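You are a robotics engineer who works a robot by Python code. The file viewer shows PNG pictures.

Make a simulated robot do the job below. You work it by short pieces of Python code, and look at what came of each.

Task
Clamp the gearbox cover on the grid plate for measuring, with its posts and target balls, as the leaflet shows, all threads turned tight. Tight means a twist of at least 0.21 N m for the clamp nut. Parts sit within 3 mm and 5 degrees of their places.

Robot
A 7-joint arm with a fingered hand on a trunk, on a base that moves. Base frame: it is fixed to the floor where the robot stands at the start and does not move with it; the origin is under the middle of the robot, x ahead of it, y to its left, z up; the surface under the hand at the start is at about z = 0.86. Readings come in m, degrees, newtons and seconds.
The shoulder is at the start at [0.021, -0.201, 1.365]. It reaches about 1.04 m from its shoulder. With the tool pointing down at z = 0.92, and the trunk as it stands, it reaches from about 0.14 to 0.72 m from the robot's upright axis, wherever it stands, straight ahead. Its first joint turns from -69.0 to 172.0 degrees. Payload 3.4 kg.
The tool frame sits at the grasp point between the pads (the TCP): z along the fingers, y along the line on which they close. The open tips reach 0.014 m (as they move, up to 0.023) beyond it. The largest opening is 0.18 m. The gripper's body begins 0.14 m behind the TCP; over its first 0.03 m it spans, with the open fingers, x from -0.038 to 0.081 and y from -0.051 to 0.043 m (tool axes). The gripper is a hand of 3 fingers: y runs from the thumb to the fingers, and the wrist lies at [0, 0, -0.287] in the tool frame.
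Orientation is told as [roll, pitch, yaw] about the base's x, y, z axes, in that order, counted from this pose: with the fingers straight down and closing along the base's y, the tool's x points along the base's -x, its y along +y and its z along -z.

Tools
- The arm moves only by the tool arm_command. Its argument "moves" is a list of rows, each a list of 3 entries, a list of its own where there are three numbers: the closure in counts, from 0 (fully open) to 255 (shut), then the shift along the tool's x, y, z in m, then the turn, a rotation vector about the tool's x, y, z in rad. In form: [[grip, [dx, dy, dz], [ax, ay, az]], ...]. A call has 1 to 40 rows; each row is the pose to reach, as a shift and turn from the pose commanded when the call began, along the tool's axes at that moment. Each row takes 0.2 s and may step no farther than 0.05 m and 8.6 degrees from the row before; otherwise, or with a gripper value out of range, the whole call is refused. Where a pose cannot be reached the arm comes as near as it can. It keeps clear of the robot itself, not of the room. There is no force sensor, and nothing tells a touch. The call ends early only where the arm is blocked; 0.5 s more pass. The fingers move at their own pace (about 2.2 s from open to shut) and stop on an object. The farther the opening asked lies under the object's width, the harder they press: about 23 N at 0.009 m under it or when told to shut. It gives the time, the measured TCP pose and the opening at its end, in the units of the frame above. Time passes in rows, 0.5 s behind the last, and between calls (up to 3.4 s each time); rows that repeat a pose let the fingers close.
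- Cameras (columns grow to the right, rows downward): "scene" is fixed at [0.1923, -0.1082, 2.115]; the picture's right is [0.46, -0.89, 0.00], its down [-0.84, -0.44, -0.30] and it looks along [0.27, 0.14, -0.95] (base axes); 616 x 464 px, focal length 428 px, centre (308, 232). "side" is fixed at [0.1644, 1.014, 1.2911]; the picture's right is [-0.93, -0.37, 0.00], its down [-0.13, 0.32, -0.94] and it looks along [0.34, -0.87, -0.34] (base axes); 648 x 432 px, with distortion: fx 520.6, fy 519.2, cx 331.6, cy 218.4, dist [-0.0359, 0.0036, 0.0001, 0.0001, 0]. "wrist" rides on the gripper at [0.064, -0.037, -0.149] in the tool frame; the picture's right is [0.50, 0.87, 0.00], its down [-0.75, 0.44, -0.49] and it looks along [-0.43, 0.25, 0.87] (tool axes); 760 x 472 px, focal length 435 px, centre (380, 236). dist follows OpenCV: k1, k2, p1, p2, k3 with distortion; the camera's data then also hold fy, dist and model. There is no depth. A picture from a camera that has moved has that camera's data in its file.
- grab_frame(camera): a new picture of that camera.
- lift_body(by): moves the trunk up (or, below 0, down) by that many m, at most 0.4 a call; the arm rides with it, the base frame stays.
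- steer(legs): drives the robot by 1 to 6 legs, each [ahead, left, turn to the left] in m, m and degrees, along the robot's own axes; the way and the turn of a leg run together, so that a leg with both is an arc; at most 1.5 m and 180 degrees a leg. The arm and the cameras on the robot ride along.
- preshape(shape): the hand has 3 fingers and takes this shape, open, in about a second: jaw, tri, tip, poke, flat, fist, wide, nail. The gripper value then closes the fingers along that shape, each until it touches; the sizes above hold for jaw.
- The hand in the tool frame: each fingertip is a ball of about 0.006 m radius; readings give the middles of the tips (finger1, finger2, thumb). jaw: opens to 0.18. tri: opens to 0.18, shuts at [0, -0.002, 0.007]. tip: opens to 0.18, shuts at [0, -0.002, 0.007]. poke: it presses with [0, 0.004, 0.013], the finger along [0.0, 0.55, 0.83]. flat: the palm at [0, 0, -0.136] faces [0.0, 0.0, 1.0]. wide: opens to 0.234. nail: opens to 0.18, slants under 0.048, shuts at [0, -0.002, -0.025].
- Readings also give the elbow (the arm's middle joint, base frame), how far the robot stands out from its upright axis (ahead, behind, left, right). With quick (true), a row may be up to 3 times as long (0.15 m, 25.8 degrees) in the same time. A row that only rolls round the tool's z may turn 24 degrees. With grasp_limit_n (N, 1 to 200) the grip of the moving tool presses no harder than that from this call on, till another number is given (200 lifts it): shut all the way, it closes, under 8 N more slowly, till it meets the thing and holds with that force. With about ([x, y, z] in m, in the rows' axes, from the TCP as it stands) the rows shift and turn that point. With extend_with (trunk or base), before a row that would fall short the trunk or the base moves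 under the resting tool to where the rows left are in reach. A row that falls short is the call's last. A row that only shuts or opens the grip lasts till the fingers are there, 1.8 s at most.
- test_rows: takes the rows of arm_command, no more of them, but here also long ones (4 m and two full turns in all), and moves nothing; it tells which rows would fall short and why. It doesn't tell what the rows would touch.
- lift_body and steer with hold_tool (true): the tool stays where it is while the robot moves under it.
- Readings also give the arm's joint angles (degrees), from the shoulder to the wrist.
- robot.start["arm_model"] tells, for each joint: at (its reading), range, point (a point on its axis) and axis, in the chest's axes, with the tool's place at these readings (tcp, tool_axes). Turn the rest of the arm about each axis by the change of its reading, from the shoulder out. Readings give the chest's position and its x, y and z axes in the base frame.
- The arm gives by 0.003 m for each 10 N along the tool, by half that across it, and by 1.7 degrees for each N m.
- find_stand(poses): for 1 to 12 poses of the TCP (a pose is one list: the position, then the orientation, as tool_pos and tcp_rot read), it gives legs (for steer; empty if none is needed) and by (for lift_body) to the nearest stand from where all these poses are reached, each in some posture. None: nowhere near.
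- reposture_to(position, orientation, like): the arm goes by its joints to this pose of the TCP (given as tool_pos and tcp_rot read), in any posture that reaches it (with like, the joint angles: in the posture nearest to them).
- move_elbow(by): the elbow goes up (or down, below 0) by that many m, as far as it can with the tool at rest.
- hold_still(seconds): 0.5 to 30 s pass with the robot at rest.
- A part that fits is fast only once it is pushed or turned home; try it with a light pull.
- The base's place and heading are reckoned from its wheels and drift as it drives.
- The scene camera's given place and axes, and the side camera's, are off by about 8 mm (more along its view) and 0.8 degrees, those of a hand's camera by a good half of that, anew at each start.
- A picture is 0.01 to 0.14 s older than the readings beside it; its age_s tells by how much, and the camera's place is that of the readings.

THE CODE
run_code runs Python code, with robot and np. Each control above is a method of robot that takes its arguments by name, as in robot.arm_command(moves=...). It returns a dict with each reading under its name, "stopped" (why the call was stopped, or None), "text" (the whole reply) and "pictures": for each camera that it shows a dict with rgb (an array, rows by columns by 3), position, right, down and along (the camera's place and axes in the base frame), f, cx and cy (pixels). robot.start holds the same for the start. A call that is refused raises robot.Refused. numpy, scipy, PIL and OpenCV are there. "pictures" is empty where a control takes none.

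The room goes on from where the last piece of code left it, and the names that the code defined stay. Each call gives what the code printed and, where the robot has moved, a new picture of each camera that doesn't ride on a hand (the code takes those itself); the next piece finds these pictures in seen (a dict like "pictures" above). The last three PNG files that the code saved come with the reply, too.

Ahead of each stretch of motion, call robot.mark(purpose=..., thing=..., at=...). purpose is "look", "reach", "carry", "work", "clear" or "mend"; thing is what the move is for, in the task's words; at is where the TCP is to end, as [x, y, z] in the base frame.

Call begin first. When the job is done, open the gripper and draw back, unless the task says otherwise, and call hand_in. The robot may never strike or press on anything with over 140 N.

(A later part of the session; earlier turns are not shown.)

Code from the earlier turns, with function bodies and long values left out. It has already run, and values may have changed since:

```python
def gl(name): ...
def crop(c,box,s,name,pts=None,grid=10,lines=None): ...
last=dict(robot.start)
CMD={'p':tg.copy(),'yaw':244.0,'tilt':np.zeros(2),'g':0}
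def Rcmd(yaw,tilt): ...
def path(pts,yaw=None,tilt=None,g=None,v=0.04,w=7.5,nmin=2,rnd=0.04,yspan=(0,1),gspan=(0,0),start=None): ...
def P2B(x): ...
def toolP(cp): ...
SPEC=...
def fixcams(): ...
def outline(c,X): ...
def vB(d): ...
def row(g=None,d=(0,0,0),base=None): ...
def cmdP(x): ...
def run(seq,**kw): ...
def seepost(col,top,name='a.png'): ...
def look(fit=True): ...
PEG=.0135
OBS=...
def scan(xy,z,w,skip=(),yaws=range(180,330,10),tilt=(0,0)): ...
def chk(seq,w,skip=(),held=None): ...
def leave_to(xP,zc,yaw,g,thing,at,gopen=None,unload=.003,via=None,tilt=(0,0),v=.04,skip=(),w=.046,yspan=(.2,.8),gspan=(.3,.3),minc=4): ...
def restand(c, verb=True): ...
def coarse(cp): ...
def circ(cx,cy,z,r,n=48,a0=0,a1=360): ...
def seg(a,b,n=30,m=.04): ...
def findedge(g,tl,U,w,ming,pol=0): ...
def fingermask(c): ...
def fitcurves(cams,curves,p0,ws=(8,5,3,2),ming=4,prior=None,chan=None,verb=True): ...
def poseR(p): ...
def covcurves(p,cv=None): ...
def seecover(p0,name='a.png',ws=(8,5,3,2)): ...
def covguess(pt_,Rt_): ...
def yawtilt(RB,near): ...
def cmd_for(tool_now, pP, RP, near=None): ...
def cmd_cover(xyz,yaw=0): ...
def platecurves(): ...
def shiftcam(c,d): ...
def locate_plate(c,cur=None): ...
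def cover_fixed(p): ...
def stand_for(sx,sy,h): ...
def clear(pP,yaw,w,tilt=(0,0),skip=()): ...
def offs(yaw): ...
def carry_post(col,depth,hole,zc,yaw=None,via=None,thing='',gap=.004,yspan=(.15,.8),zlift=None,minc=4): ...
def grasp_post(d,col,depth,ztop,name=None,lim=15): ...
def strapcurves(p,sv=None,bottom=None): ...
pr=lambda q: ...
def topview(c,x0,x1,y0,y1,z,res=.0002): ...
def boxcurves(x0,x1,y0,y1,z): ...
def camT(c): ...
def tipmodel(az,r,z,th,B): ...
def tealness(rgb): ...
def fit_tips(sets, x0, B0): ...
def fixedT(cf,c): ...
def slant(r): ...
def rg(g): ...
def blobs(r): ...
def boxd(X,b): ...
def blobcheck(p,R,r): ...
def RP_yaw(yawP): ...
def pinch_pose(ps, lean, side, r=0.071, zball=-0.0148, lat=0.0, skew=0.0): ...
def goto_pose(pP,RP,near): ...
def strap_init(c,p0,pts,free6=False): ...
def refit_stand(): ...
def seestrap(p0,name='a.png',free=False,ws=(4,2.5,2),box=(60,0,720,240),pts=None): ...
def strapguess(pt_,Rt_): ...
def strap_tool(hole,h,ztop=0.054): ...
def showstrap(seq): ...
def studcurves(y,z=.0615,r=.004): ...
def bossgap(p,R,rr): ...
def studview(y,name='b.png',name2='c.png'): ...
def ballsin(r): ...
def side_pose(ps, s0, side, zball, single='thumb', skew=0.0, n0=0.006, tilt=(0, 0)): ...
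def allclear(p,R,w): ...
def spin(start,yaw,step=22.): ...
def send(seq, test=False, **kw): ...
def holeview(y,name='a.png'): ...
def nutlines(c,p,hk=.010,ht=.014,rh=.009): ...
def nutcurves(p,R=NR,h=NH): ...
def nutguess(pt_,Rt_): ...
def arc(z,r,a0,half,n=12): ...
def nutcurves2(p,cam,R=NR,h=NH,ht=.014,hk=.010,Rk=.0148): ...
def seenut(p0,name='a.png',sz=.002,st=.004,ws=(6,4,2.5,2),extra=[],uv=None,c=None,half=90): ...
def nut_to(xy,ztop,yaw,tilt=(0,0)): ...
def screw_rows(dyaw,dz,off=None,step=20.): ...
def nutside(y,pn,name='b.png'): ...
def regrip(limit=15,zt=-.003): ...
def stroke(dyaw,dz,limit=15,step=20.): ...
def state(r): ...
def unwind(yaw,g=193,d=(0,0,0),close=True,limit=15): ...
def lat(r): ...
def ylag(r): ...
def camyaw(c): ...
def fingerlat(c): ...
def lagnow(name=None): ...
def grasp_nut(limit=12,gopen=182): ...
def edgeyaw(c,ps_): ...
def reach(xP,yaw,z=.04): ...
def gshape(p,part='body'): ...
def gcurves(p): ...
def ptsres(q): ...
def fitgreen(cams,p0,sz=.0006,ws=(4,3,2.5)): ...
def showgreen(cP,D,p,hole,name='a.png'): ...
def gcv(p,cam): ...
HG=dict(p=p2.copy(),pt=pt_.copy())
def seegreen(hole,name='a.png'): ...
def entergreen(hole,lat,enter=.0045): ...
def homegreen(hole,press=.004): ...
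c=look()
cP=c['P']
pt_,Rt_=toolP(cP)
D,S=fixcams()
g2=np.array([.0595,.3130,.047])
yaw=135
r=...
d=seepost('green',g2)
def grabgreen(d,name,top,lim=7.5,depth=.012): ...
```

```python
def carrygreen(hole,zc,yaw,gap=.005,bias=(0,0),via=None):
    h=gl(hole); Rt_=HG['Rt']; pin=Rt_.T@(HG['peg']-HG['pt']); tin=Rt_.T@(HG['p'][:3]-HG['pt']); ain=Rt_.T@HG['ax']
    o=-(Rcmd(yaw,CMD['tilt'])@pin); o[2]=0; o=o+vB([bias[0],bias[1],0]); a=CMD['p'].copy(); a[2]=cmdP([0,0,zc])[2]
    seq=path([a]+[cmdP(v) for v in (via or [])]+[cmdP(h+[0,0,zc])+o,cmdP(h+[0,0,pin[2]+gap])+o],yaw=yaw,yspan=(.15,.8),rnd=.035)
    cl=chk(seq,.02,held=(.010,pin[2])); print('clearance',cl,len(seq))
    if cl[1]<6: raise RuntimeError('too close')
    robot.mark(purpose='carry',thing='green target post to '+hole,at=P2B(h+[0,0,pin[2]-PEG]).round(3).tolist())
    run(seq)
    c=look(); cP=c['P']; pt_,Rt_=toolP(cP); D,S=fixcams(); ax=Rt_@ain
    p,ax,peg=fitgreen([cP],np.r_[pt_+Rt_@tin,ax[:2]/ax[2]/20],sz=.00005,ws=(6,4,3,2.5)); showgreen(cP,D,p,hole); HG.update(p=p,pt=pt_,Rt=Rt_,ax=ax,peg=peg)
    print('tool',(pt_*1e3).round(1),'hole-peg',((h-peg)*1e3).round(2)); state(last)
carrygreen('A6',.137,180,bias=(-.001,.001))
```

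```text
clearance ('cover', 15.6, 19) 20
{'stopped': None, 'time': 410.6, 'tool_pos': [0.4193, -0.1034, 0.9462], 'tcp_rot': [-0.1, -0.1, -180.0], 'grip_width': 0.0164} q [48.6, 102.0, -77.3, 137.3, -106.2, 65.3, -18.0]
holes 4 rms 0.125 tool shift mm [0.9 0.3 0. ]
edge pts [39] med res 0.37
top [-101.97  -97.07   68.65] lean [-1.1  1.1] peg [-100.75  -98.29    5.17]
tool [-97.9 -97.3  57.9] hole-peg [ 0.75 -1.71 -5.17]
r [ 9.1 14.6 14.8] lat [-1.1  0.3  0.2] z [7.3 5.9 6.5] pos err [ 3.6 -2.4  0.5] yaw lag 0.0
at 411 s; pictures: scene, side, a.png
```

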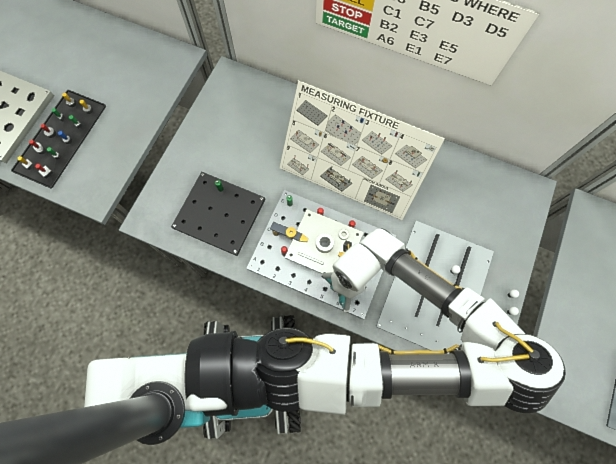

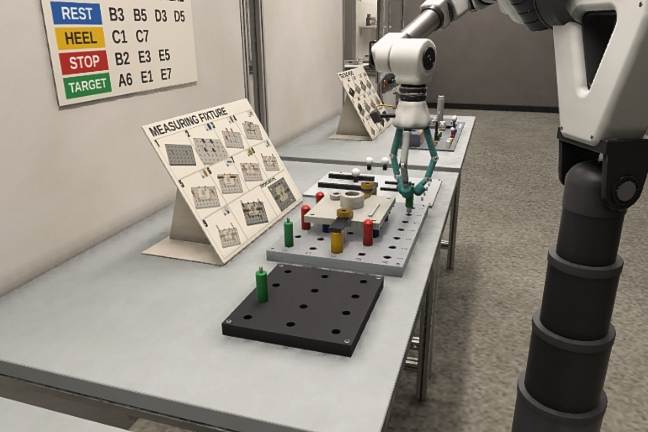

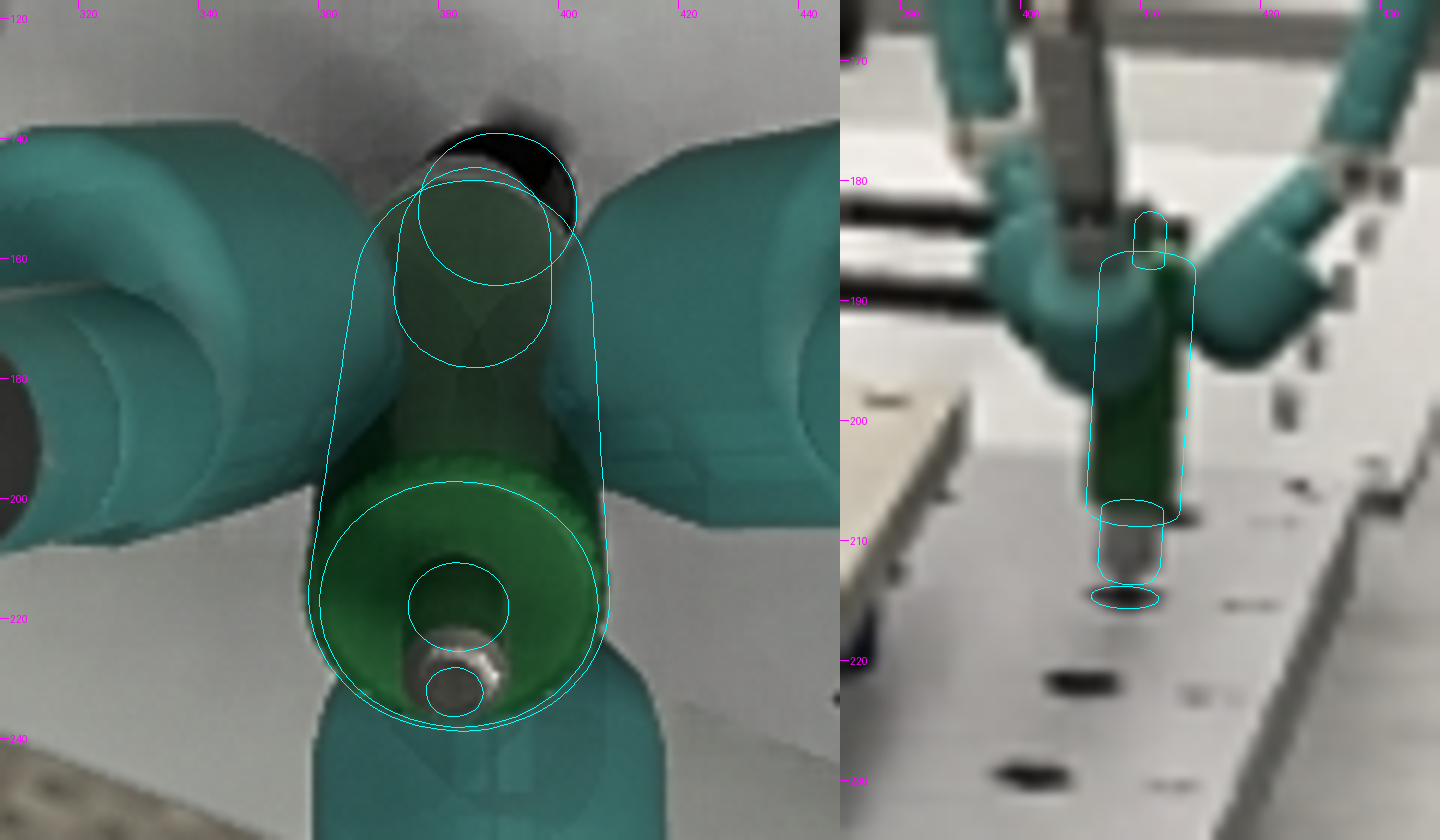

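```python
run([row(d=(.0003,-.0016,-.001)),row(d=(.0004,-.0025,-.0025))])
p,ax,peg=seegreen('A6')
```

```text
{'stopped': None, 'time': 411.6, 'tool_pos': [0.4218, -0.104, 0.9437], 'tcp_rot': [-0.2, -0.1, -180.0], 'grip_width': 0.0164} q [48.3, 102.1, -77.7, 137.1, -106.6, 64.7, -18.2]
holes 4 rms 0.099 tool shift mm [-0.7  0.6  0.2]
edge pts [38] med res 0.36
top [-101.97  -98.88   65.65] lean [-0.71  1.19] peg [-101.19 -100.2     2.17]
tool [-98.1 -99.3  54.9] tips [[0.0084, 0.0036, 0.0073], [-0.0128, 0.0071, 0.0059], [0.0002, -0.0148, 0.0065]] hole-peg [ 1.19  0.2  -2.17]
at 412 s; pictures: scene, side, a.png
```

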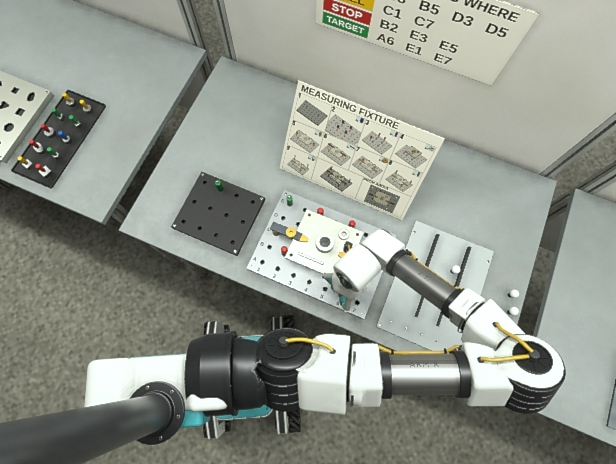

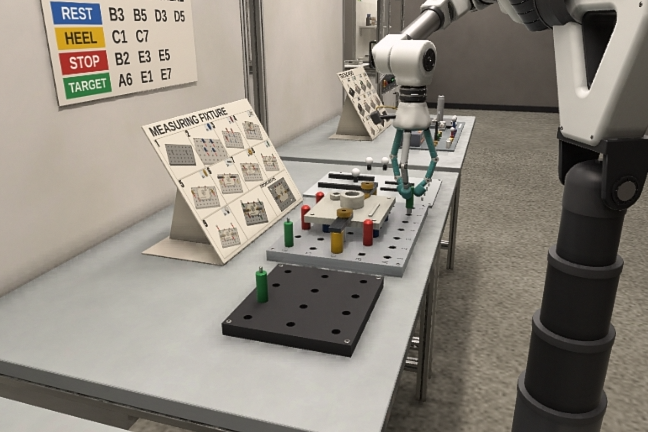

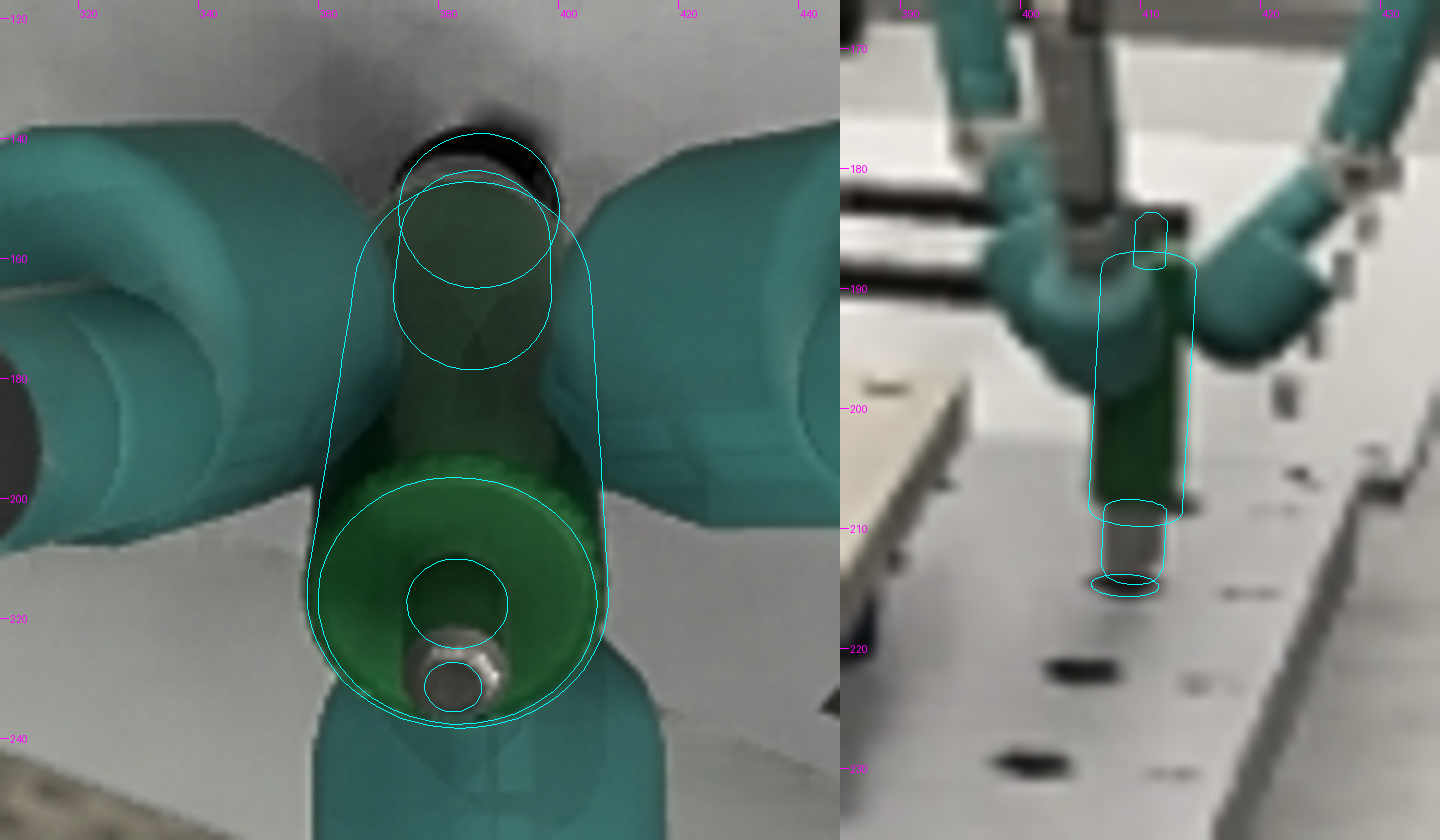

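```python
sh=entergreen('A6',(.0007,-.0005))
if sh<.0018: homegreen('A6',press=.005); state(last)
```

```text
{'stopped': None, 'time': 412.6, 'tool_pos': [0.4206, -0.105, 0.9372], 'tcp_rot': [-0.1, -0.1, -180.0], 'grip_width': 0.0162} q [47.8, 102.0, -78.2, 136.6, -107.2, 63.9, -18.3]
holes 4 rms 0.115 tool shift mm [ 0.1  1.9 -0.8]
edge pts [35] med res 0.26
top [-101.21 -100.94   60.27] lean [-0.59  1.27] peg [-100.55 -102.35   -3.21]
tool [ -98.  -101.3   49.5] tips [[0.0093, 0.0042, 0.0067], [-0.0128, 0.0071, 0.0059], [0.0002, -0.0148, 0.0065]] hole-peg [0.55 2.35 3.21]
short 1.3
straighten [0.9 1.1 0. ] rest 10.3
{'stopped': None, 'time': 414.0, 'tool_pos': [0.4212, -0.1038, 0.9243], 'tcp_rot': [-0.2, -0.1, -179.9], 'grip_width': 0.0168} q [46.8, 100.1, -79.2, 135.5, -109.3, 62.9, -17.1]
holes 4 rms 0.105 tool shift mm [-0.8  1.6 -0.3]
edge pts [34] med res 0.38
top [-100.37  -99.17   49.99] lean [ 0.25 -0.19] peg [-100.66  -98.96  -13.5 ]
tool [-97.2 -99.3  35. ] seat would be 39.3 tips [[0.0093, 0.0042, 0.0067], [-0.0131, 0.0073, 0.006], [0.0003, -0.0127, 0.0066]]
r [10.2 15.  12.7] lat [-1.   0.2  0.3] z [6.7 6.  6.6] pos err [ 3.4 -1.   3.1] yaw lag 0.1
at 414 s; pictures: scene, side, a.png, b.png
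```

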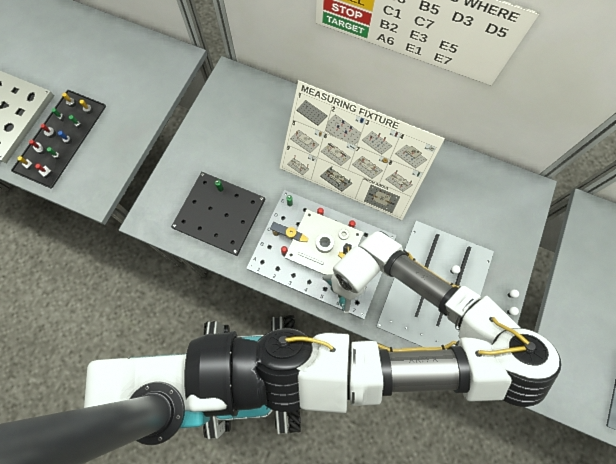

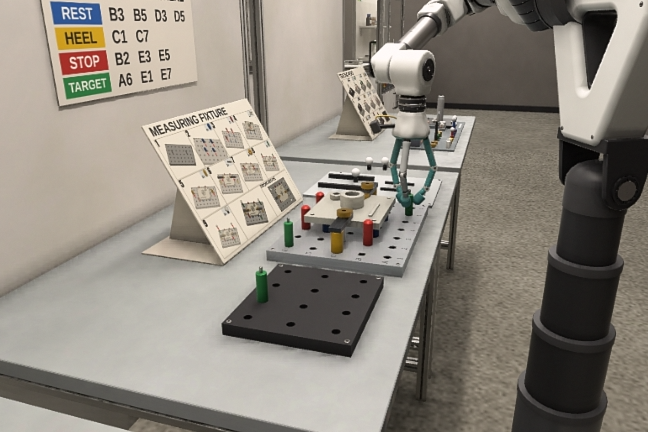

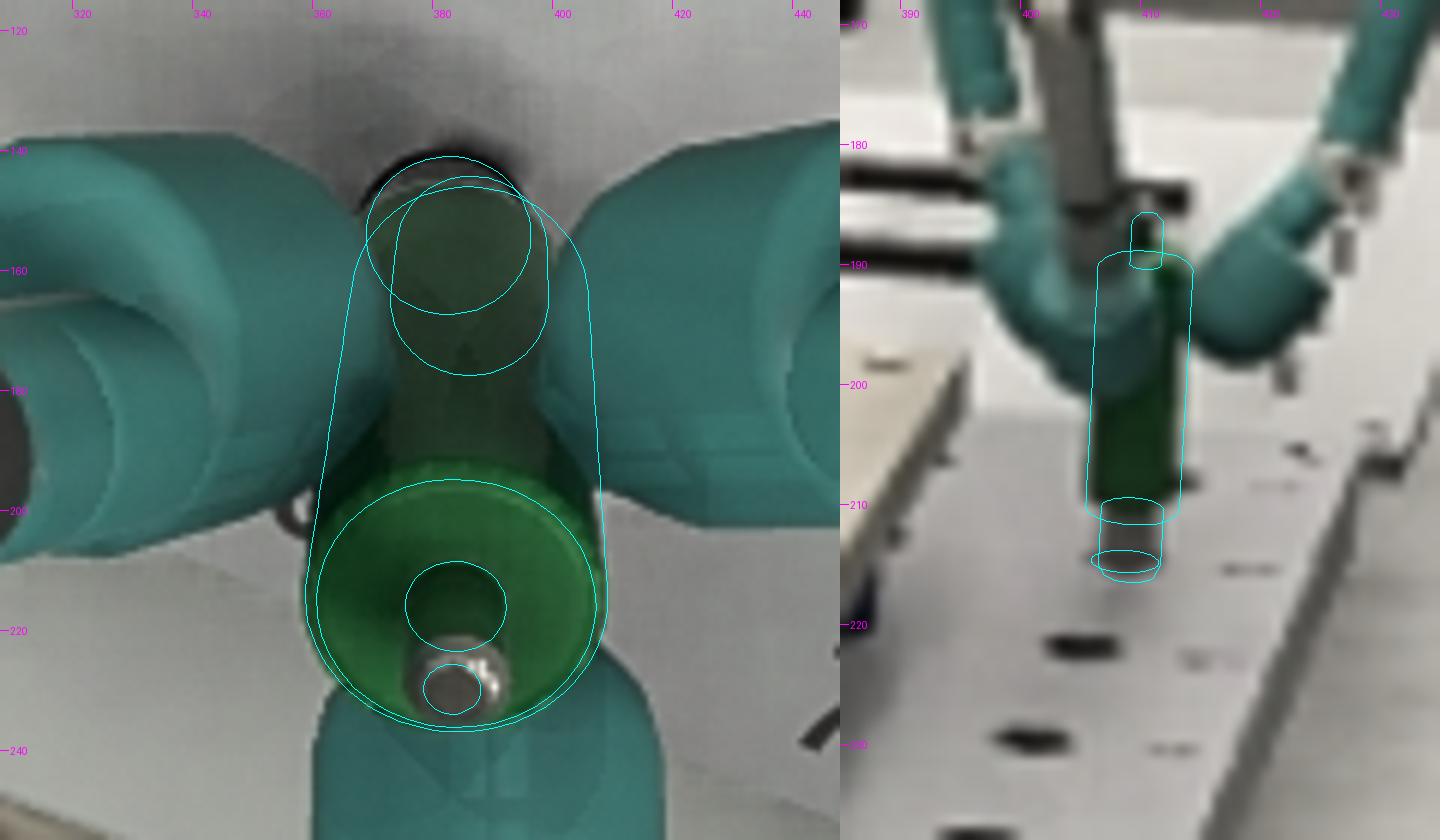

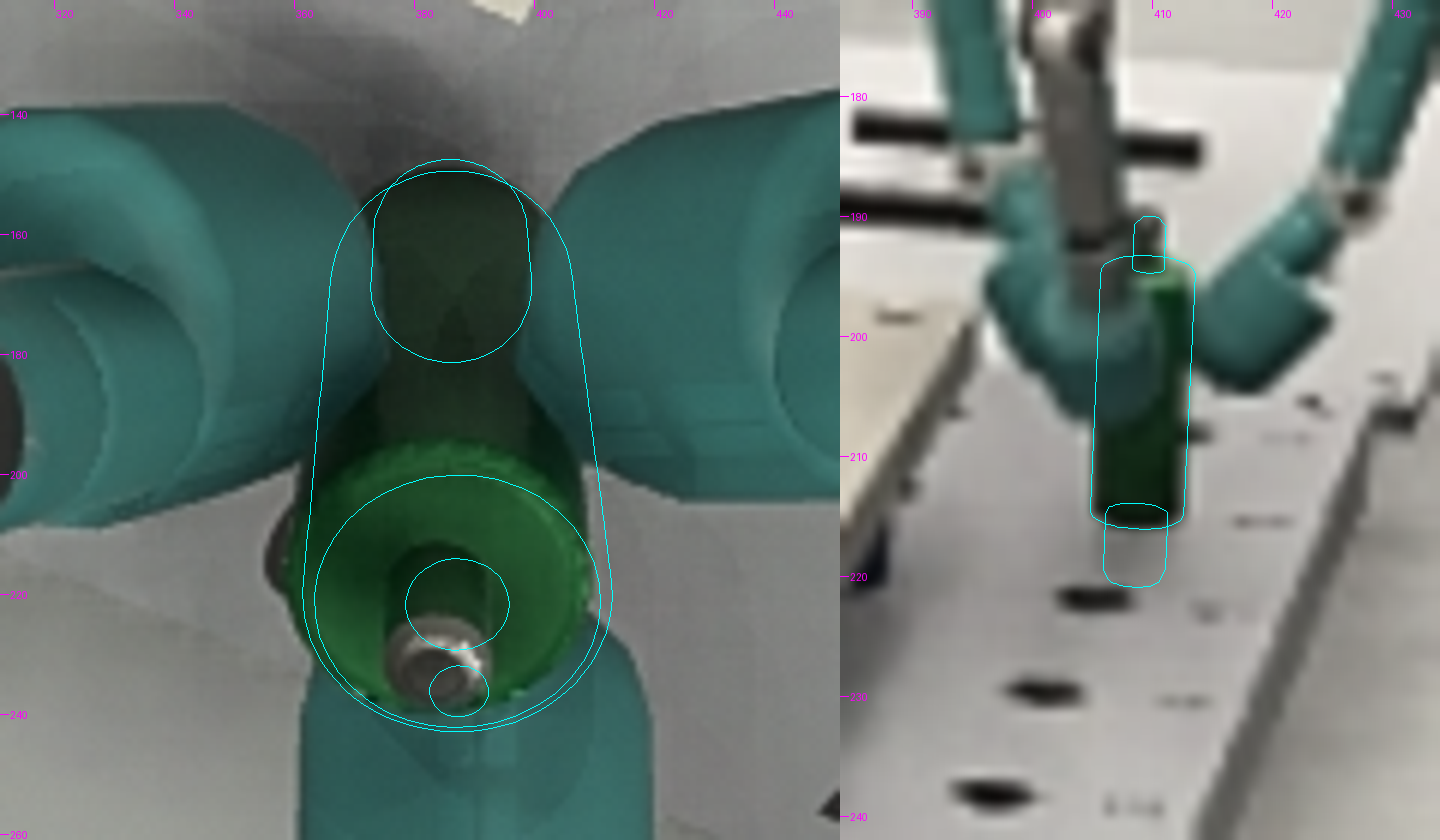

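```python
OBS['A6']=(-.1,-.1,.009,.060)
g1=np.array([.0592,.3680,.047]); yaw=160
r=leave_to(np.r_[g1[:2]+[0,-.004],.060]+offs(yaw),.105,yaw,190,('green target post in A6','green target post'),g1-[0,0,.012],unload=.003,skip=('A6','g1'))
d=seepost('green',g1)
```

```text
clearance ('cover', 14.8, 0) 20
{'stopped': None, 'time': 415.6, 'tool_pos': [0.4219, -0.1035, 0.9238], 'tcp_rot': [-0.1, -0.1, -180.0], 'grip_width': 0.0441} q [46.8, 100.2, -79.0, 135.6, -109.2, 63.1, -17.1]
{'stopped': None, 'time': 420.1, 'tool_pos': [0.5349, 0.3746, 0.9515], 'tcp_rot': [-0.2, 0.2, 160.4], 'grip_width': 0.0452} q [68.1, 21.6, -71.5, 77.7, -112.7, 94.7, 13.6]
no holes
edge pts [119] med res 0.06
top [ 57.15 367.83  47.  ] lean deg [-0.32 -0.15] peg [ 57.49 367.99 -14.5 ] dr 0.07
tool [ 57.5 368.6  64.4] post top - tool [ -0.8    0.73 -17.44]
at 420 s; pictures: scene, side, a.png
```

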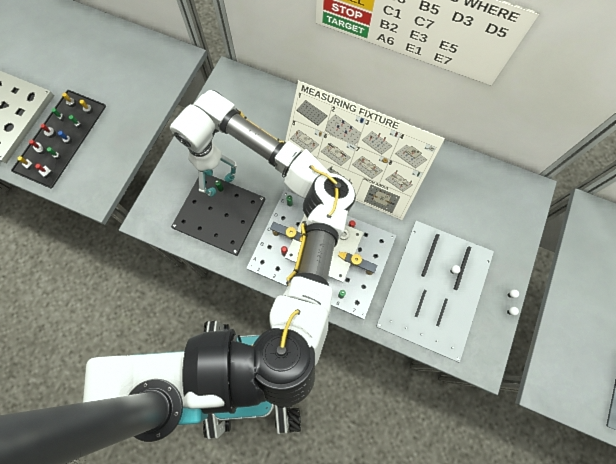

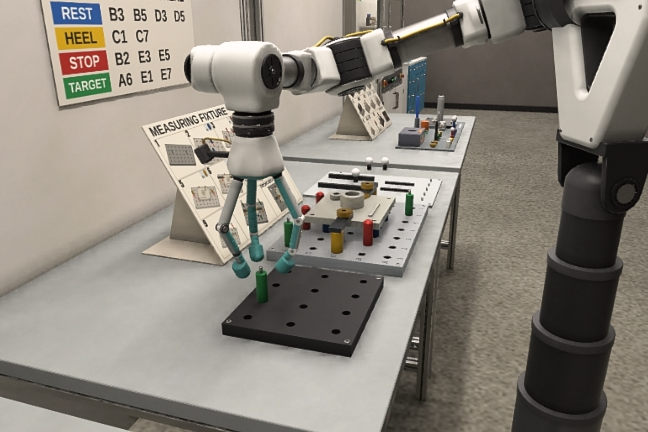

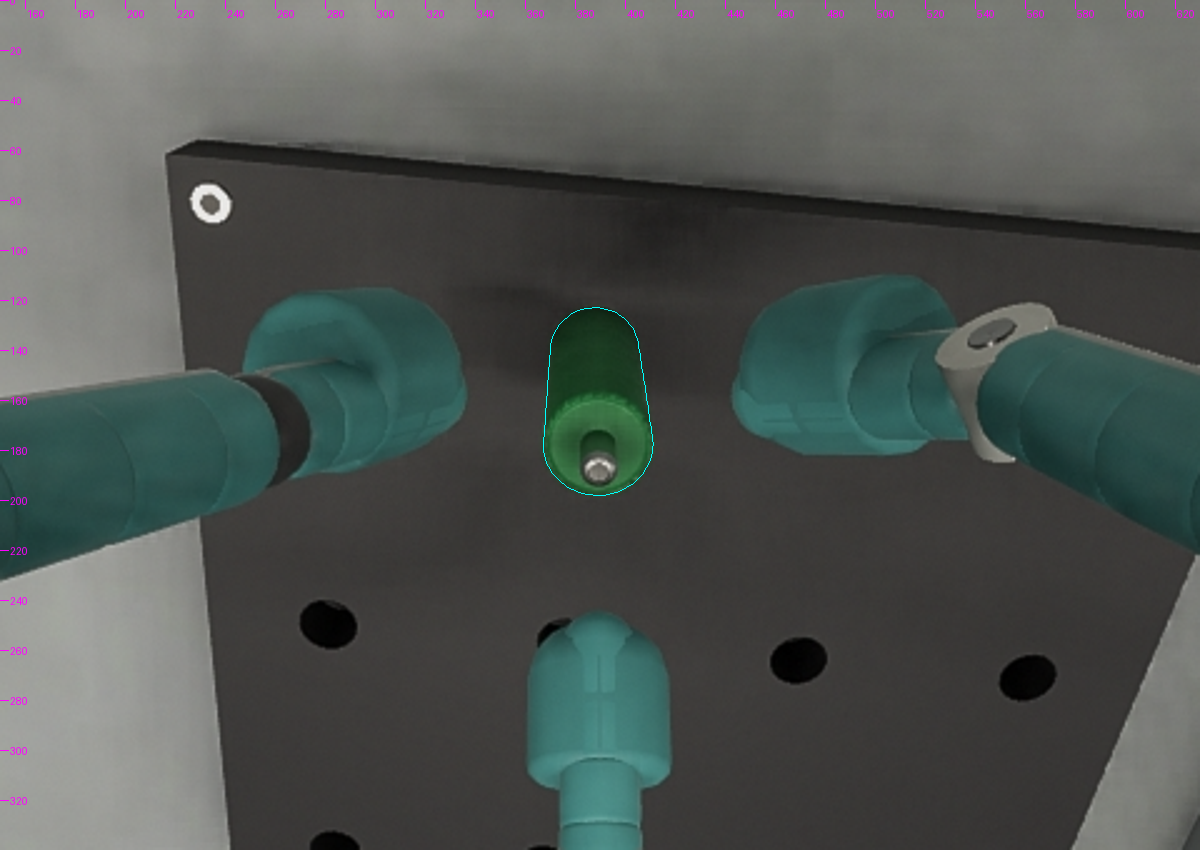

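```python
grabgreen(np.array([-.0006,.0005,d[2]]),'g1',g1,lim=9)
```

```text
{'stopped': None, 'time': 422.9, 'tool_pos': [0.5337, 0.3756, 0.919], 'tcp_rot': [-0.3, 0.2, 160.4], 'grip_width': 0.0145} q [66.1, 21.3, -72.6, 76.4, -114.2, 91.9, 13.0]
r [14.7 10.7 11.7] lat [ 1.4 -0.1  0.2] z [6.9 7.  5.8] pos err [1.1 0.1 0.4] yaw lag 0.4
no holes
centre [2.4 0.6] radius 12.5
edge pts [47] med res 0.14
top [ 58.98 364.78  47.  ] lean [-0.43 -1.97] peg [ 59.46 366.97 -16.46]
tool [ 57.3 367.5  31.9] top in tool [  2.7   1.7 -15.1] peg in tool [ 2.  -0.1 48.3]
at 423 s; pictures: scene, side, a.png
```

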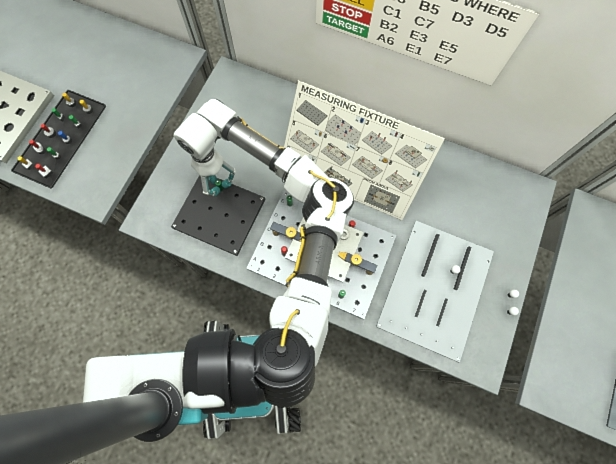

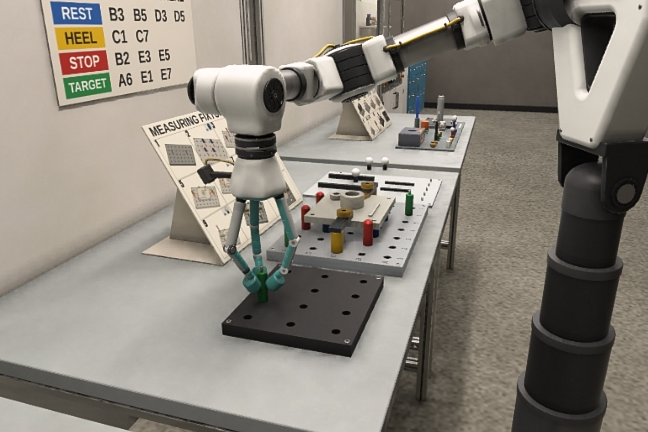

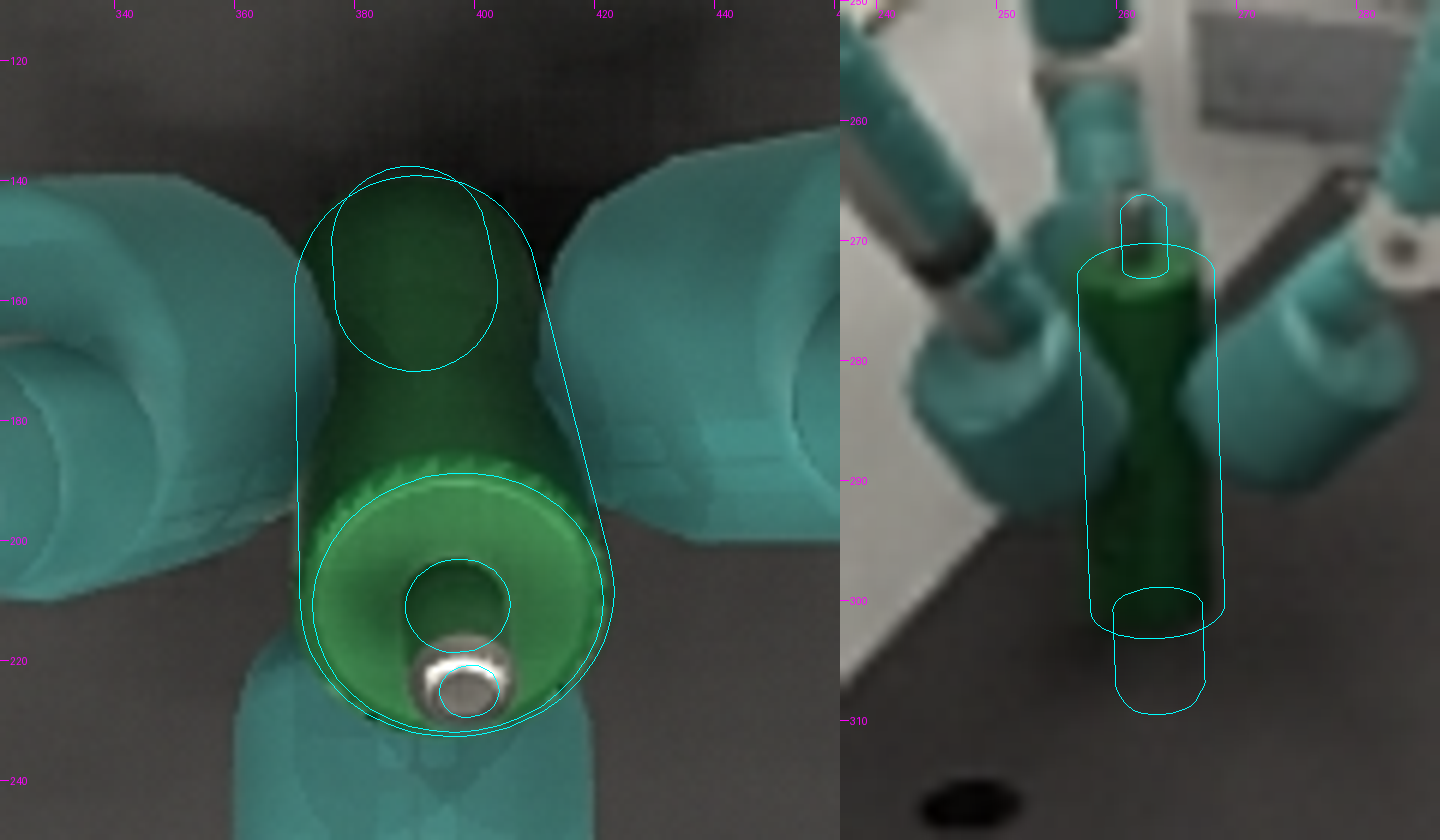

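```python
carrygreen('E7',.128,145,gap=.004,bias=(-.002,.0005))
```

```text
clearance ('held/E1', 21.9, 10) 23
{'stopped': None, 'time': 427.9, 'tool_pos': [0.6199, -0.1339, 0.9432], 'tcp_rot': [0.0, 0.0, 145.3], 'grip_width': 0.0138} q [48.2, 92.2, -67.1, 103.3, -93.6, 71.0, -11.1]
holes 2 rms 0.01 tool shift mm [0.7 1.3 0.4]
edge pts [48] med res 0.21
top [ 100.24 -149.51   69.2 ] lean [ 1.05 -0.34] peg [  99.08 -149.14    5.71]
tool [  97.8 -147.3   54.1] hole-peg [ 0.92 -0.86 -5.71]
r [14.2 10.7 14. ] lat [-0.1 -0.1 -0.4] z [7.3 7.  7.3] pos err [ 4.  -0.4  2.8] yaw lag 0.3
at 428 s; pictures: scene, side, a.png
```

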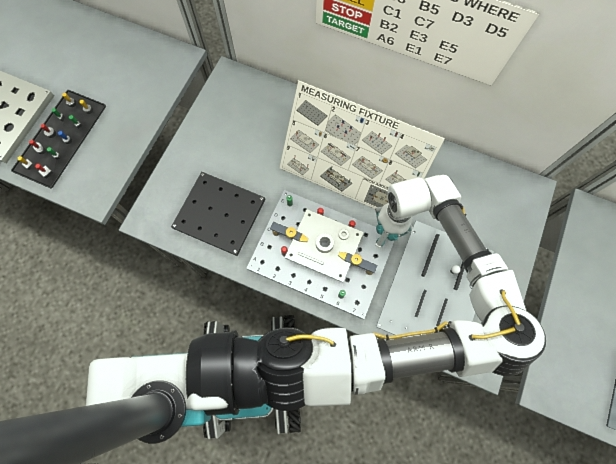

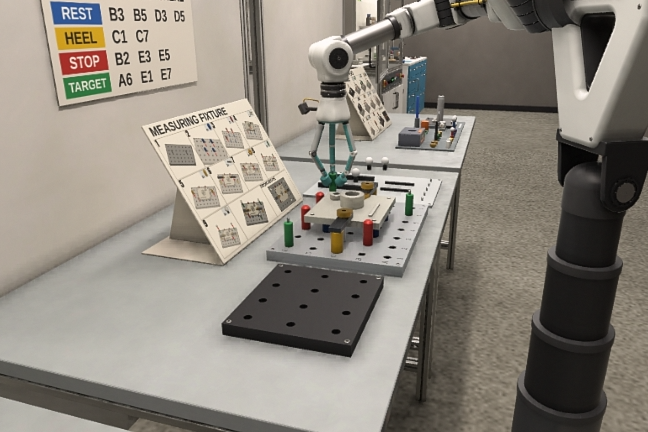

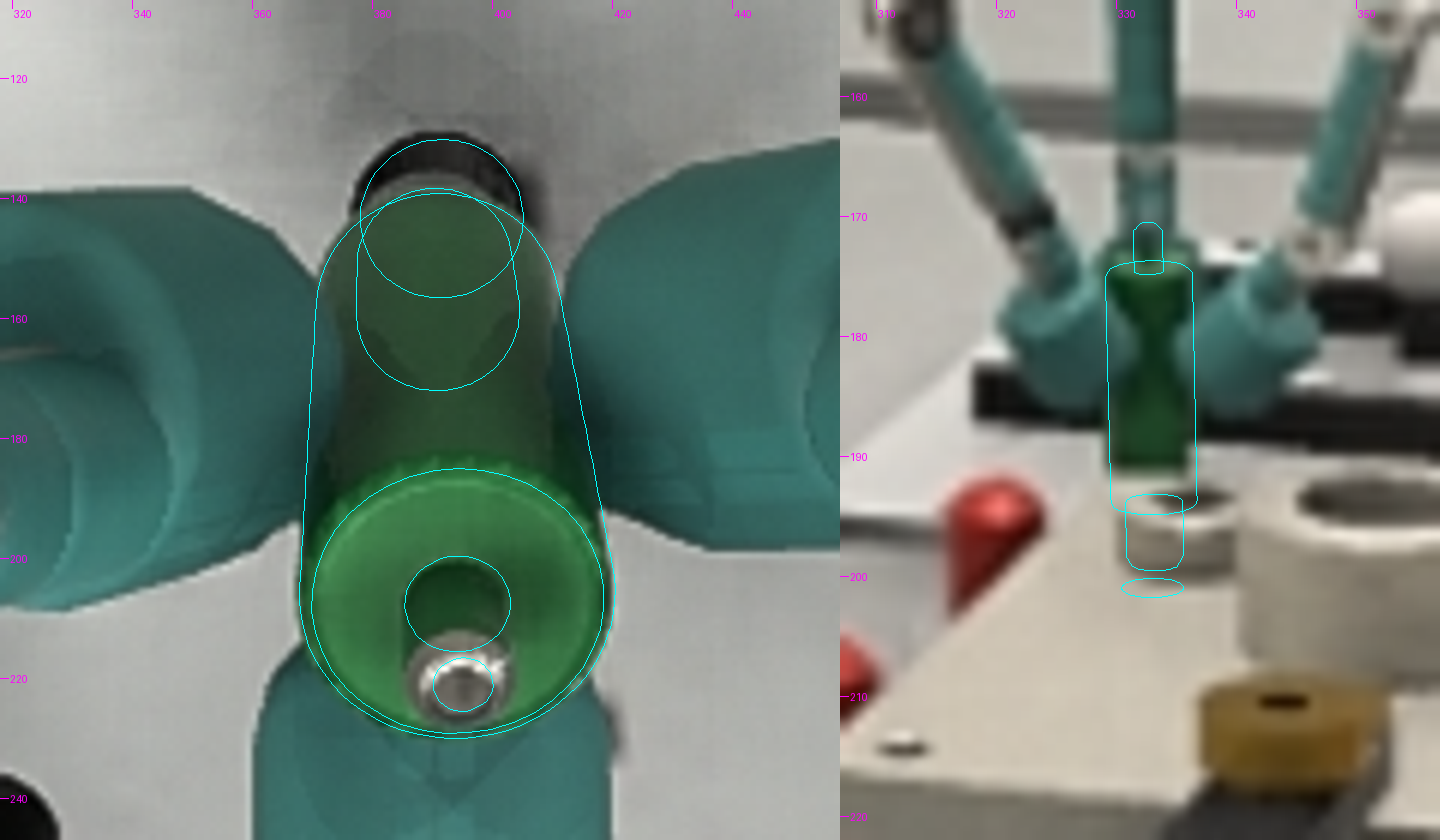

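```python
sh=entergreen('E7',(.0005,-.0002))
if sh<.0018: homegreen('E7',press=.005); state(last)
```

```text
{'stopped': None, 'time': 429.1, 'tool_pos': [0.6201, -0.1334, 0.9327], 'tcp_rot': [0.0, 0.0, 145.3], 'grip_width': 0.0139} q [47.5, 91.5, -67.7, 102.6, -94.1, 69.9, -11.0]
holes 2 rms 0.008 tool shift mm [0.6 1.1 0.2]
edge pts [44] med res 0.18
top [ 102.11 -148.31   58.79] lean [2.42 1.32] peg [  99.42 -149.77   -4.64]
tool [  99.  -146.7   43.7] tips [[0.0124, 0.007, 0.0073], [-0.0092, 0.0054, 0.007], [-0.0004, -0.014, 0.0073]] hole-peg [ 0.58 -0.23  4.64]
short -0.2
straighten [-1.1 -1.1  0. ] rest 8.8
{'stopped': None, 'time': 430.3, 'tool_pos': [0.6191, -0.133, 0.921], 'tcp_rot': [-0.1, 0.1, 145.3], 'grip_width': 0.0145} q [46.5, 91.0, -68.3, 102.0, -94.6, 68.3, -11.0]
holes 2 rms 0.007 tool shift mm [-0.5  0.2 -1.4]
edge pts [41] med res 0.18
top [ 100.67 -149.11   49.99] lean [0.98 0.38] peg [  99.57 -149.53  -13.5 ]
tool [  97.6 -147.    32. ] seat would be 34.9 tips [[0.0124, 0.007, 0.0073], [-0.0092, 0.0054, 0.007], [-0.0004, -0.014, 0.0073]]
r [14.2 10.7 14. ] lat [-0.1 -0.1 -0.4] z [7.3 7.  7.3] pos err [3.7 1.8 4.6] yaw lag 0.3
at 430 s; pictures: scene, side, a.png, b.png
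```

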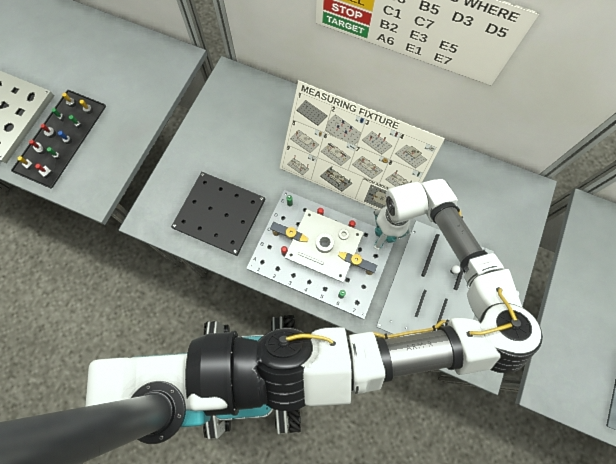

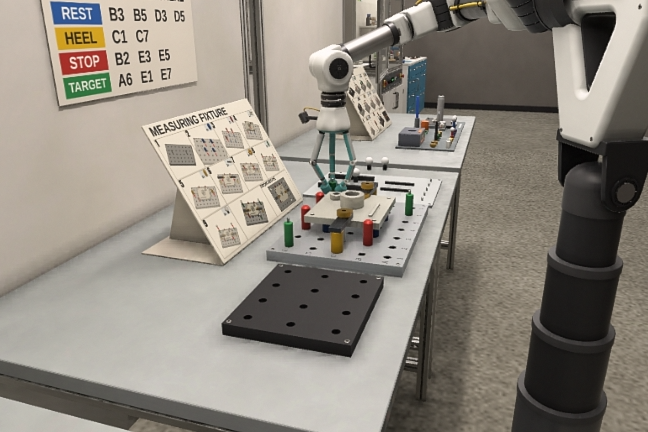

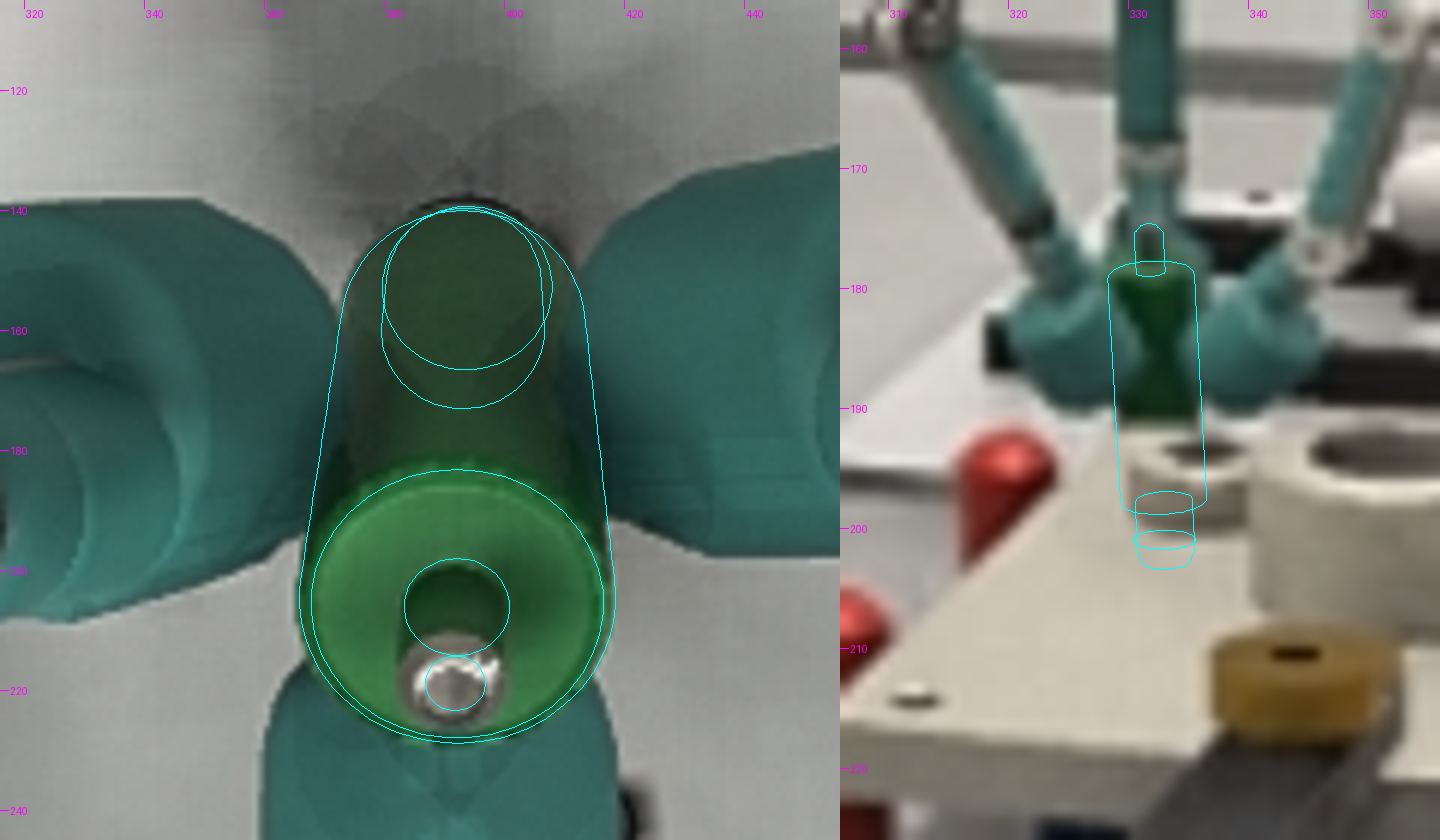

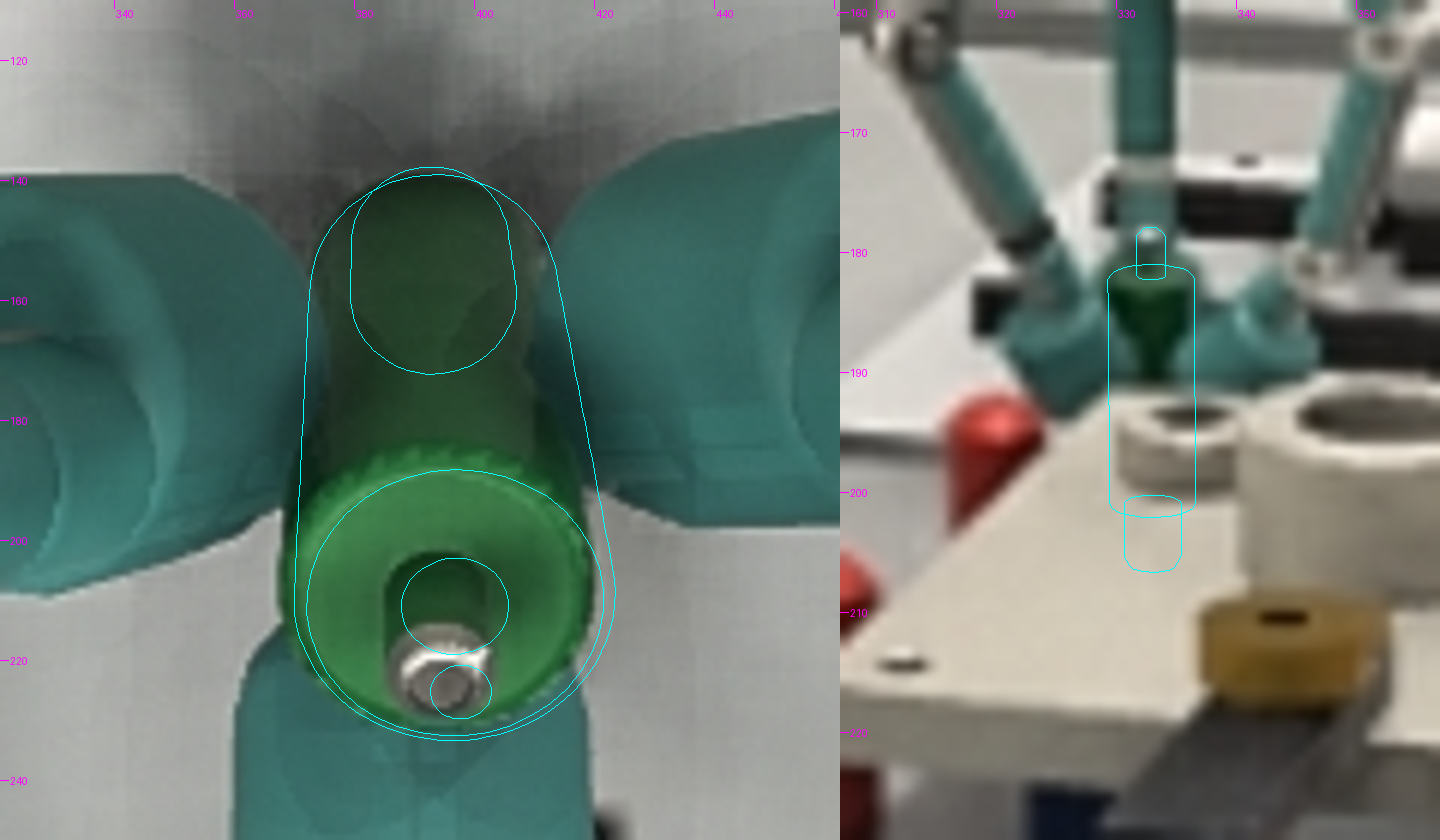

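```python
OBS['E7']=(.1,-.15,.009,.060)
D,S=fixcams()
B={'ball1':np.array([.1009,-.3775,.016]),'ball2':np.array([.1023,-.5565,.008]),'ball3':np.array([.0535,-.568,.008])}
crop(D,(340,148,400,190),16,'a.png',lines=[outline(D,b+.0125*np.array([[np.cos(t)*np.cos(s),np.sin(t)*np.cos(s),np.sin(s)] for t in np.linspace(0,6.28,24) for s in np.linspace(-1.57,1.57,13)])) for b in B.values()])
for n,b in B.items():
    print(n); scan(b[:2],b[2],.05,skip=(n,),yaws=range(100,260,15))
    for y in (120,150,180,210): print(n,y,send(path([cmdP([.1,-.15,.1]),cmdP([b[0],b[1],.1]),cmdP(b)],yaw=y),test=True)[:260])
for h in ['E1','A6','E7']:
    print(h); scan(gl(h)[:2],.082,.05,skip=(h,),yaws=range(100,260,15))
```

```text
ball1
100:ball2 112 115:ball2 106 130:ball2 106 145:ball2 110 160:ball2 118 175:ball2 129 190:ball2 133 205:ball2 122 220:ball2 112 235:ball2 106 250:ball2 106
ball1 120 every row is in reach
ball1 150 every row is in reach
ball1 180 every row is in reach
ball1 210 every row is in reach
ball2
100:ball3 16 115:ball3 16 130:ball3 6 145:ball3 -5 160:ball3 -12 175:ball3 -12 190:ball3 -6 205:ball3 6 220:ball3 16 235:ball3 16 250:ball3 6
ball2 120 every row is in reach
ball2 150 every row is in reach
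ball2 180 every row is in reach
ball2 210 every row is in reach
ball3
100:ball2 -12 115:ball2 -12 130:ball2 -7 145:ball2 5 160:ball2 15 175:ball2 16 190:ball2 6 205:ball2 -5 220:ball2 -12 235:ball2 -12 250:ball2 -7
ball3 120 every row is in reach
ball3 150 every row is in reach
ball3 180 every row is in reach
ball3 210 every row is in reach
E1
100:cover 33 115:cover 32 130:cover 33 145:cover 38 160:sC2_4 44 175:sC2_4 45 190:cover 41 205:cover 36 220:cover 33 235:cover 32 250:cover 33
A6
100:cover 26 115:cover 25 130:cover 25 145:cover 26 160:cover 28 175:cover 32 190:cover 33 205:cover 28 220:cover 26 235:cover 25 250:cover 25
E7
100:cover 35 115:cover 40 130:nutC6 45 145:sC6_4 44 160:cover 40 175:cover 35 190:cover 32 205:cover 32 220:cover 35 235:cover 40 250:nutC6 45
at 430 s; pictures: scene, side, a.png
```

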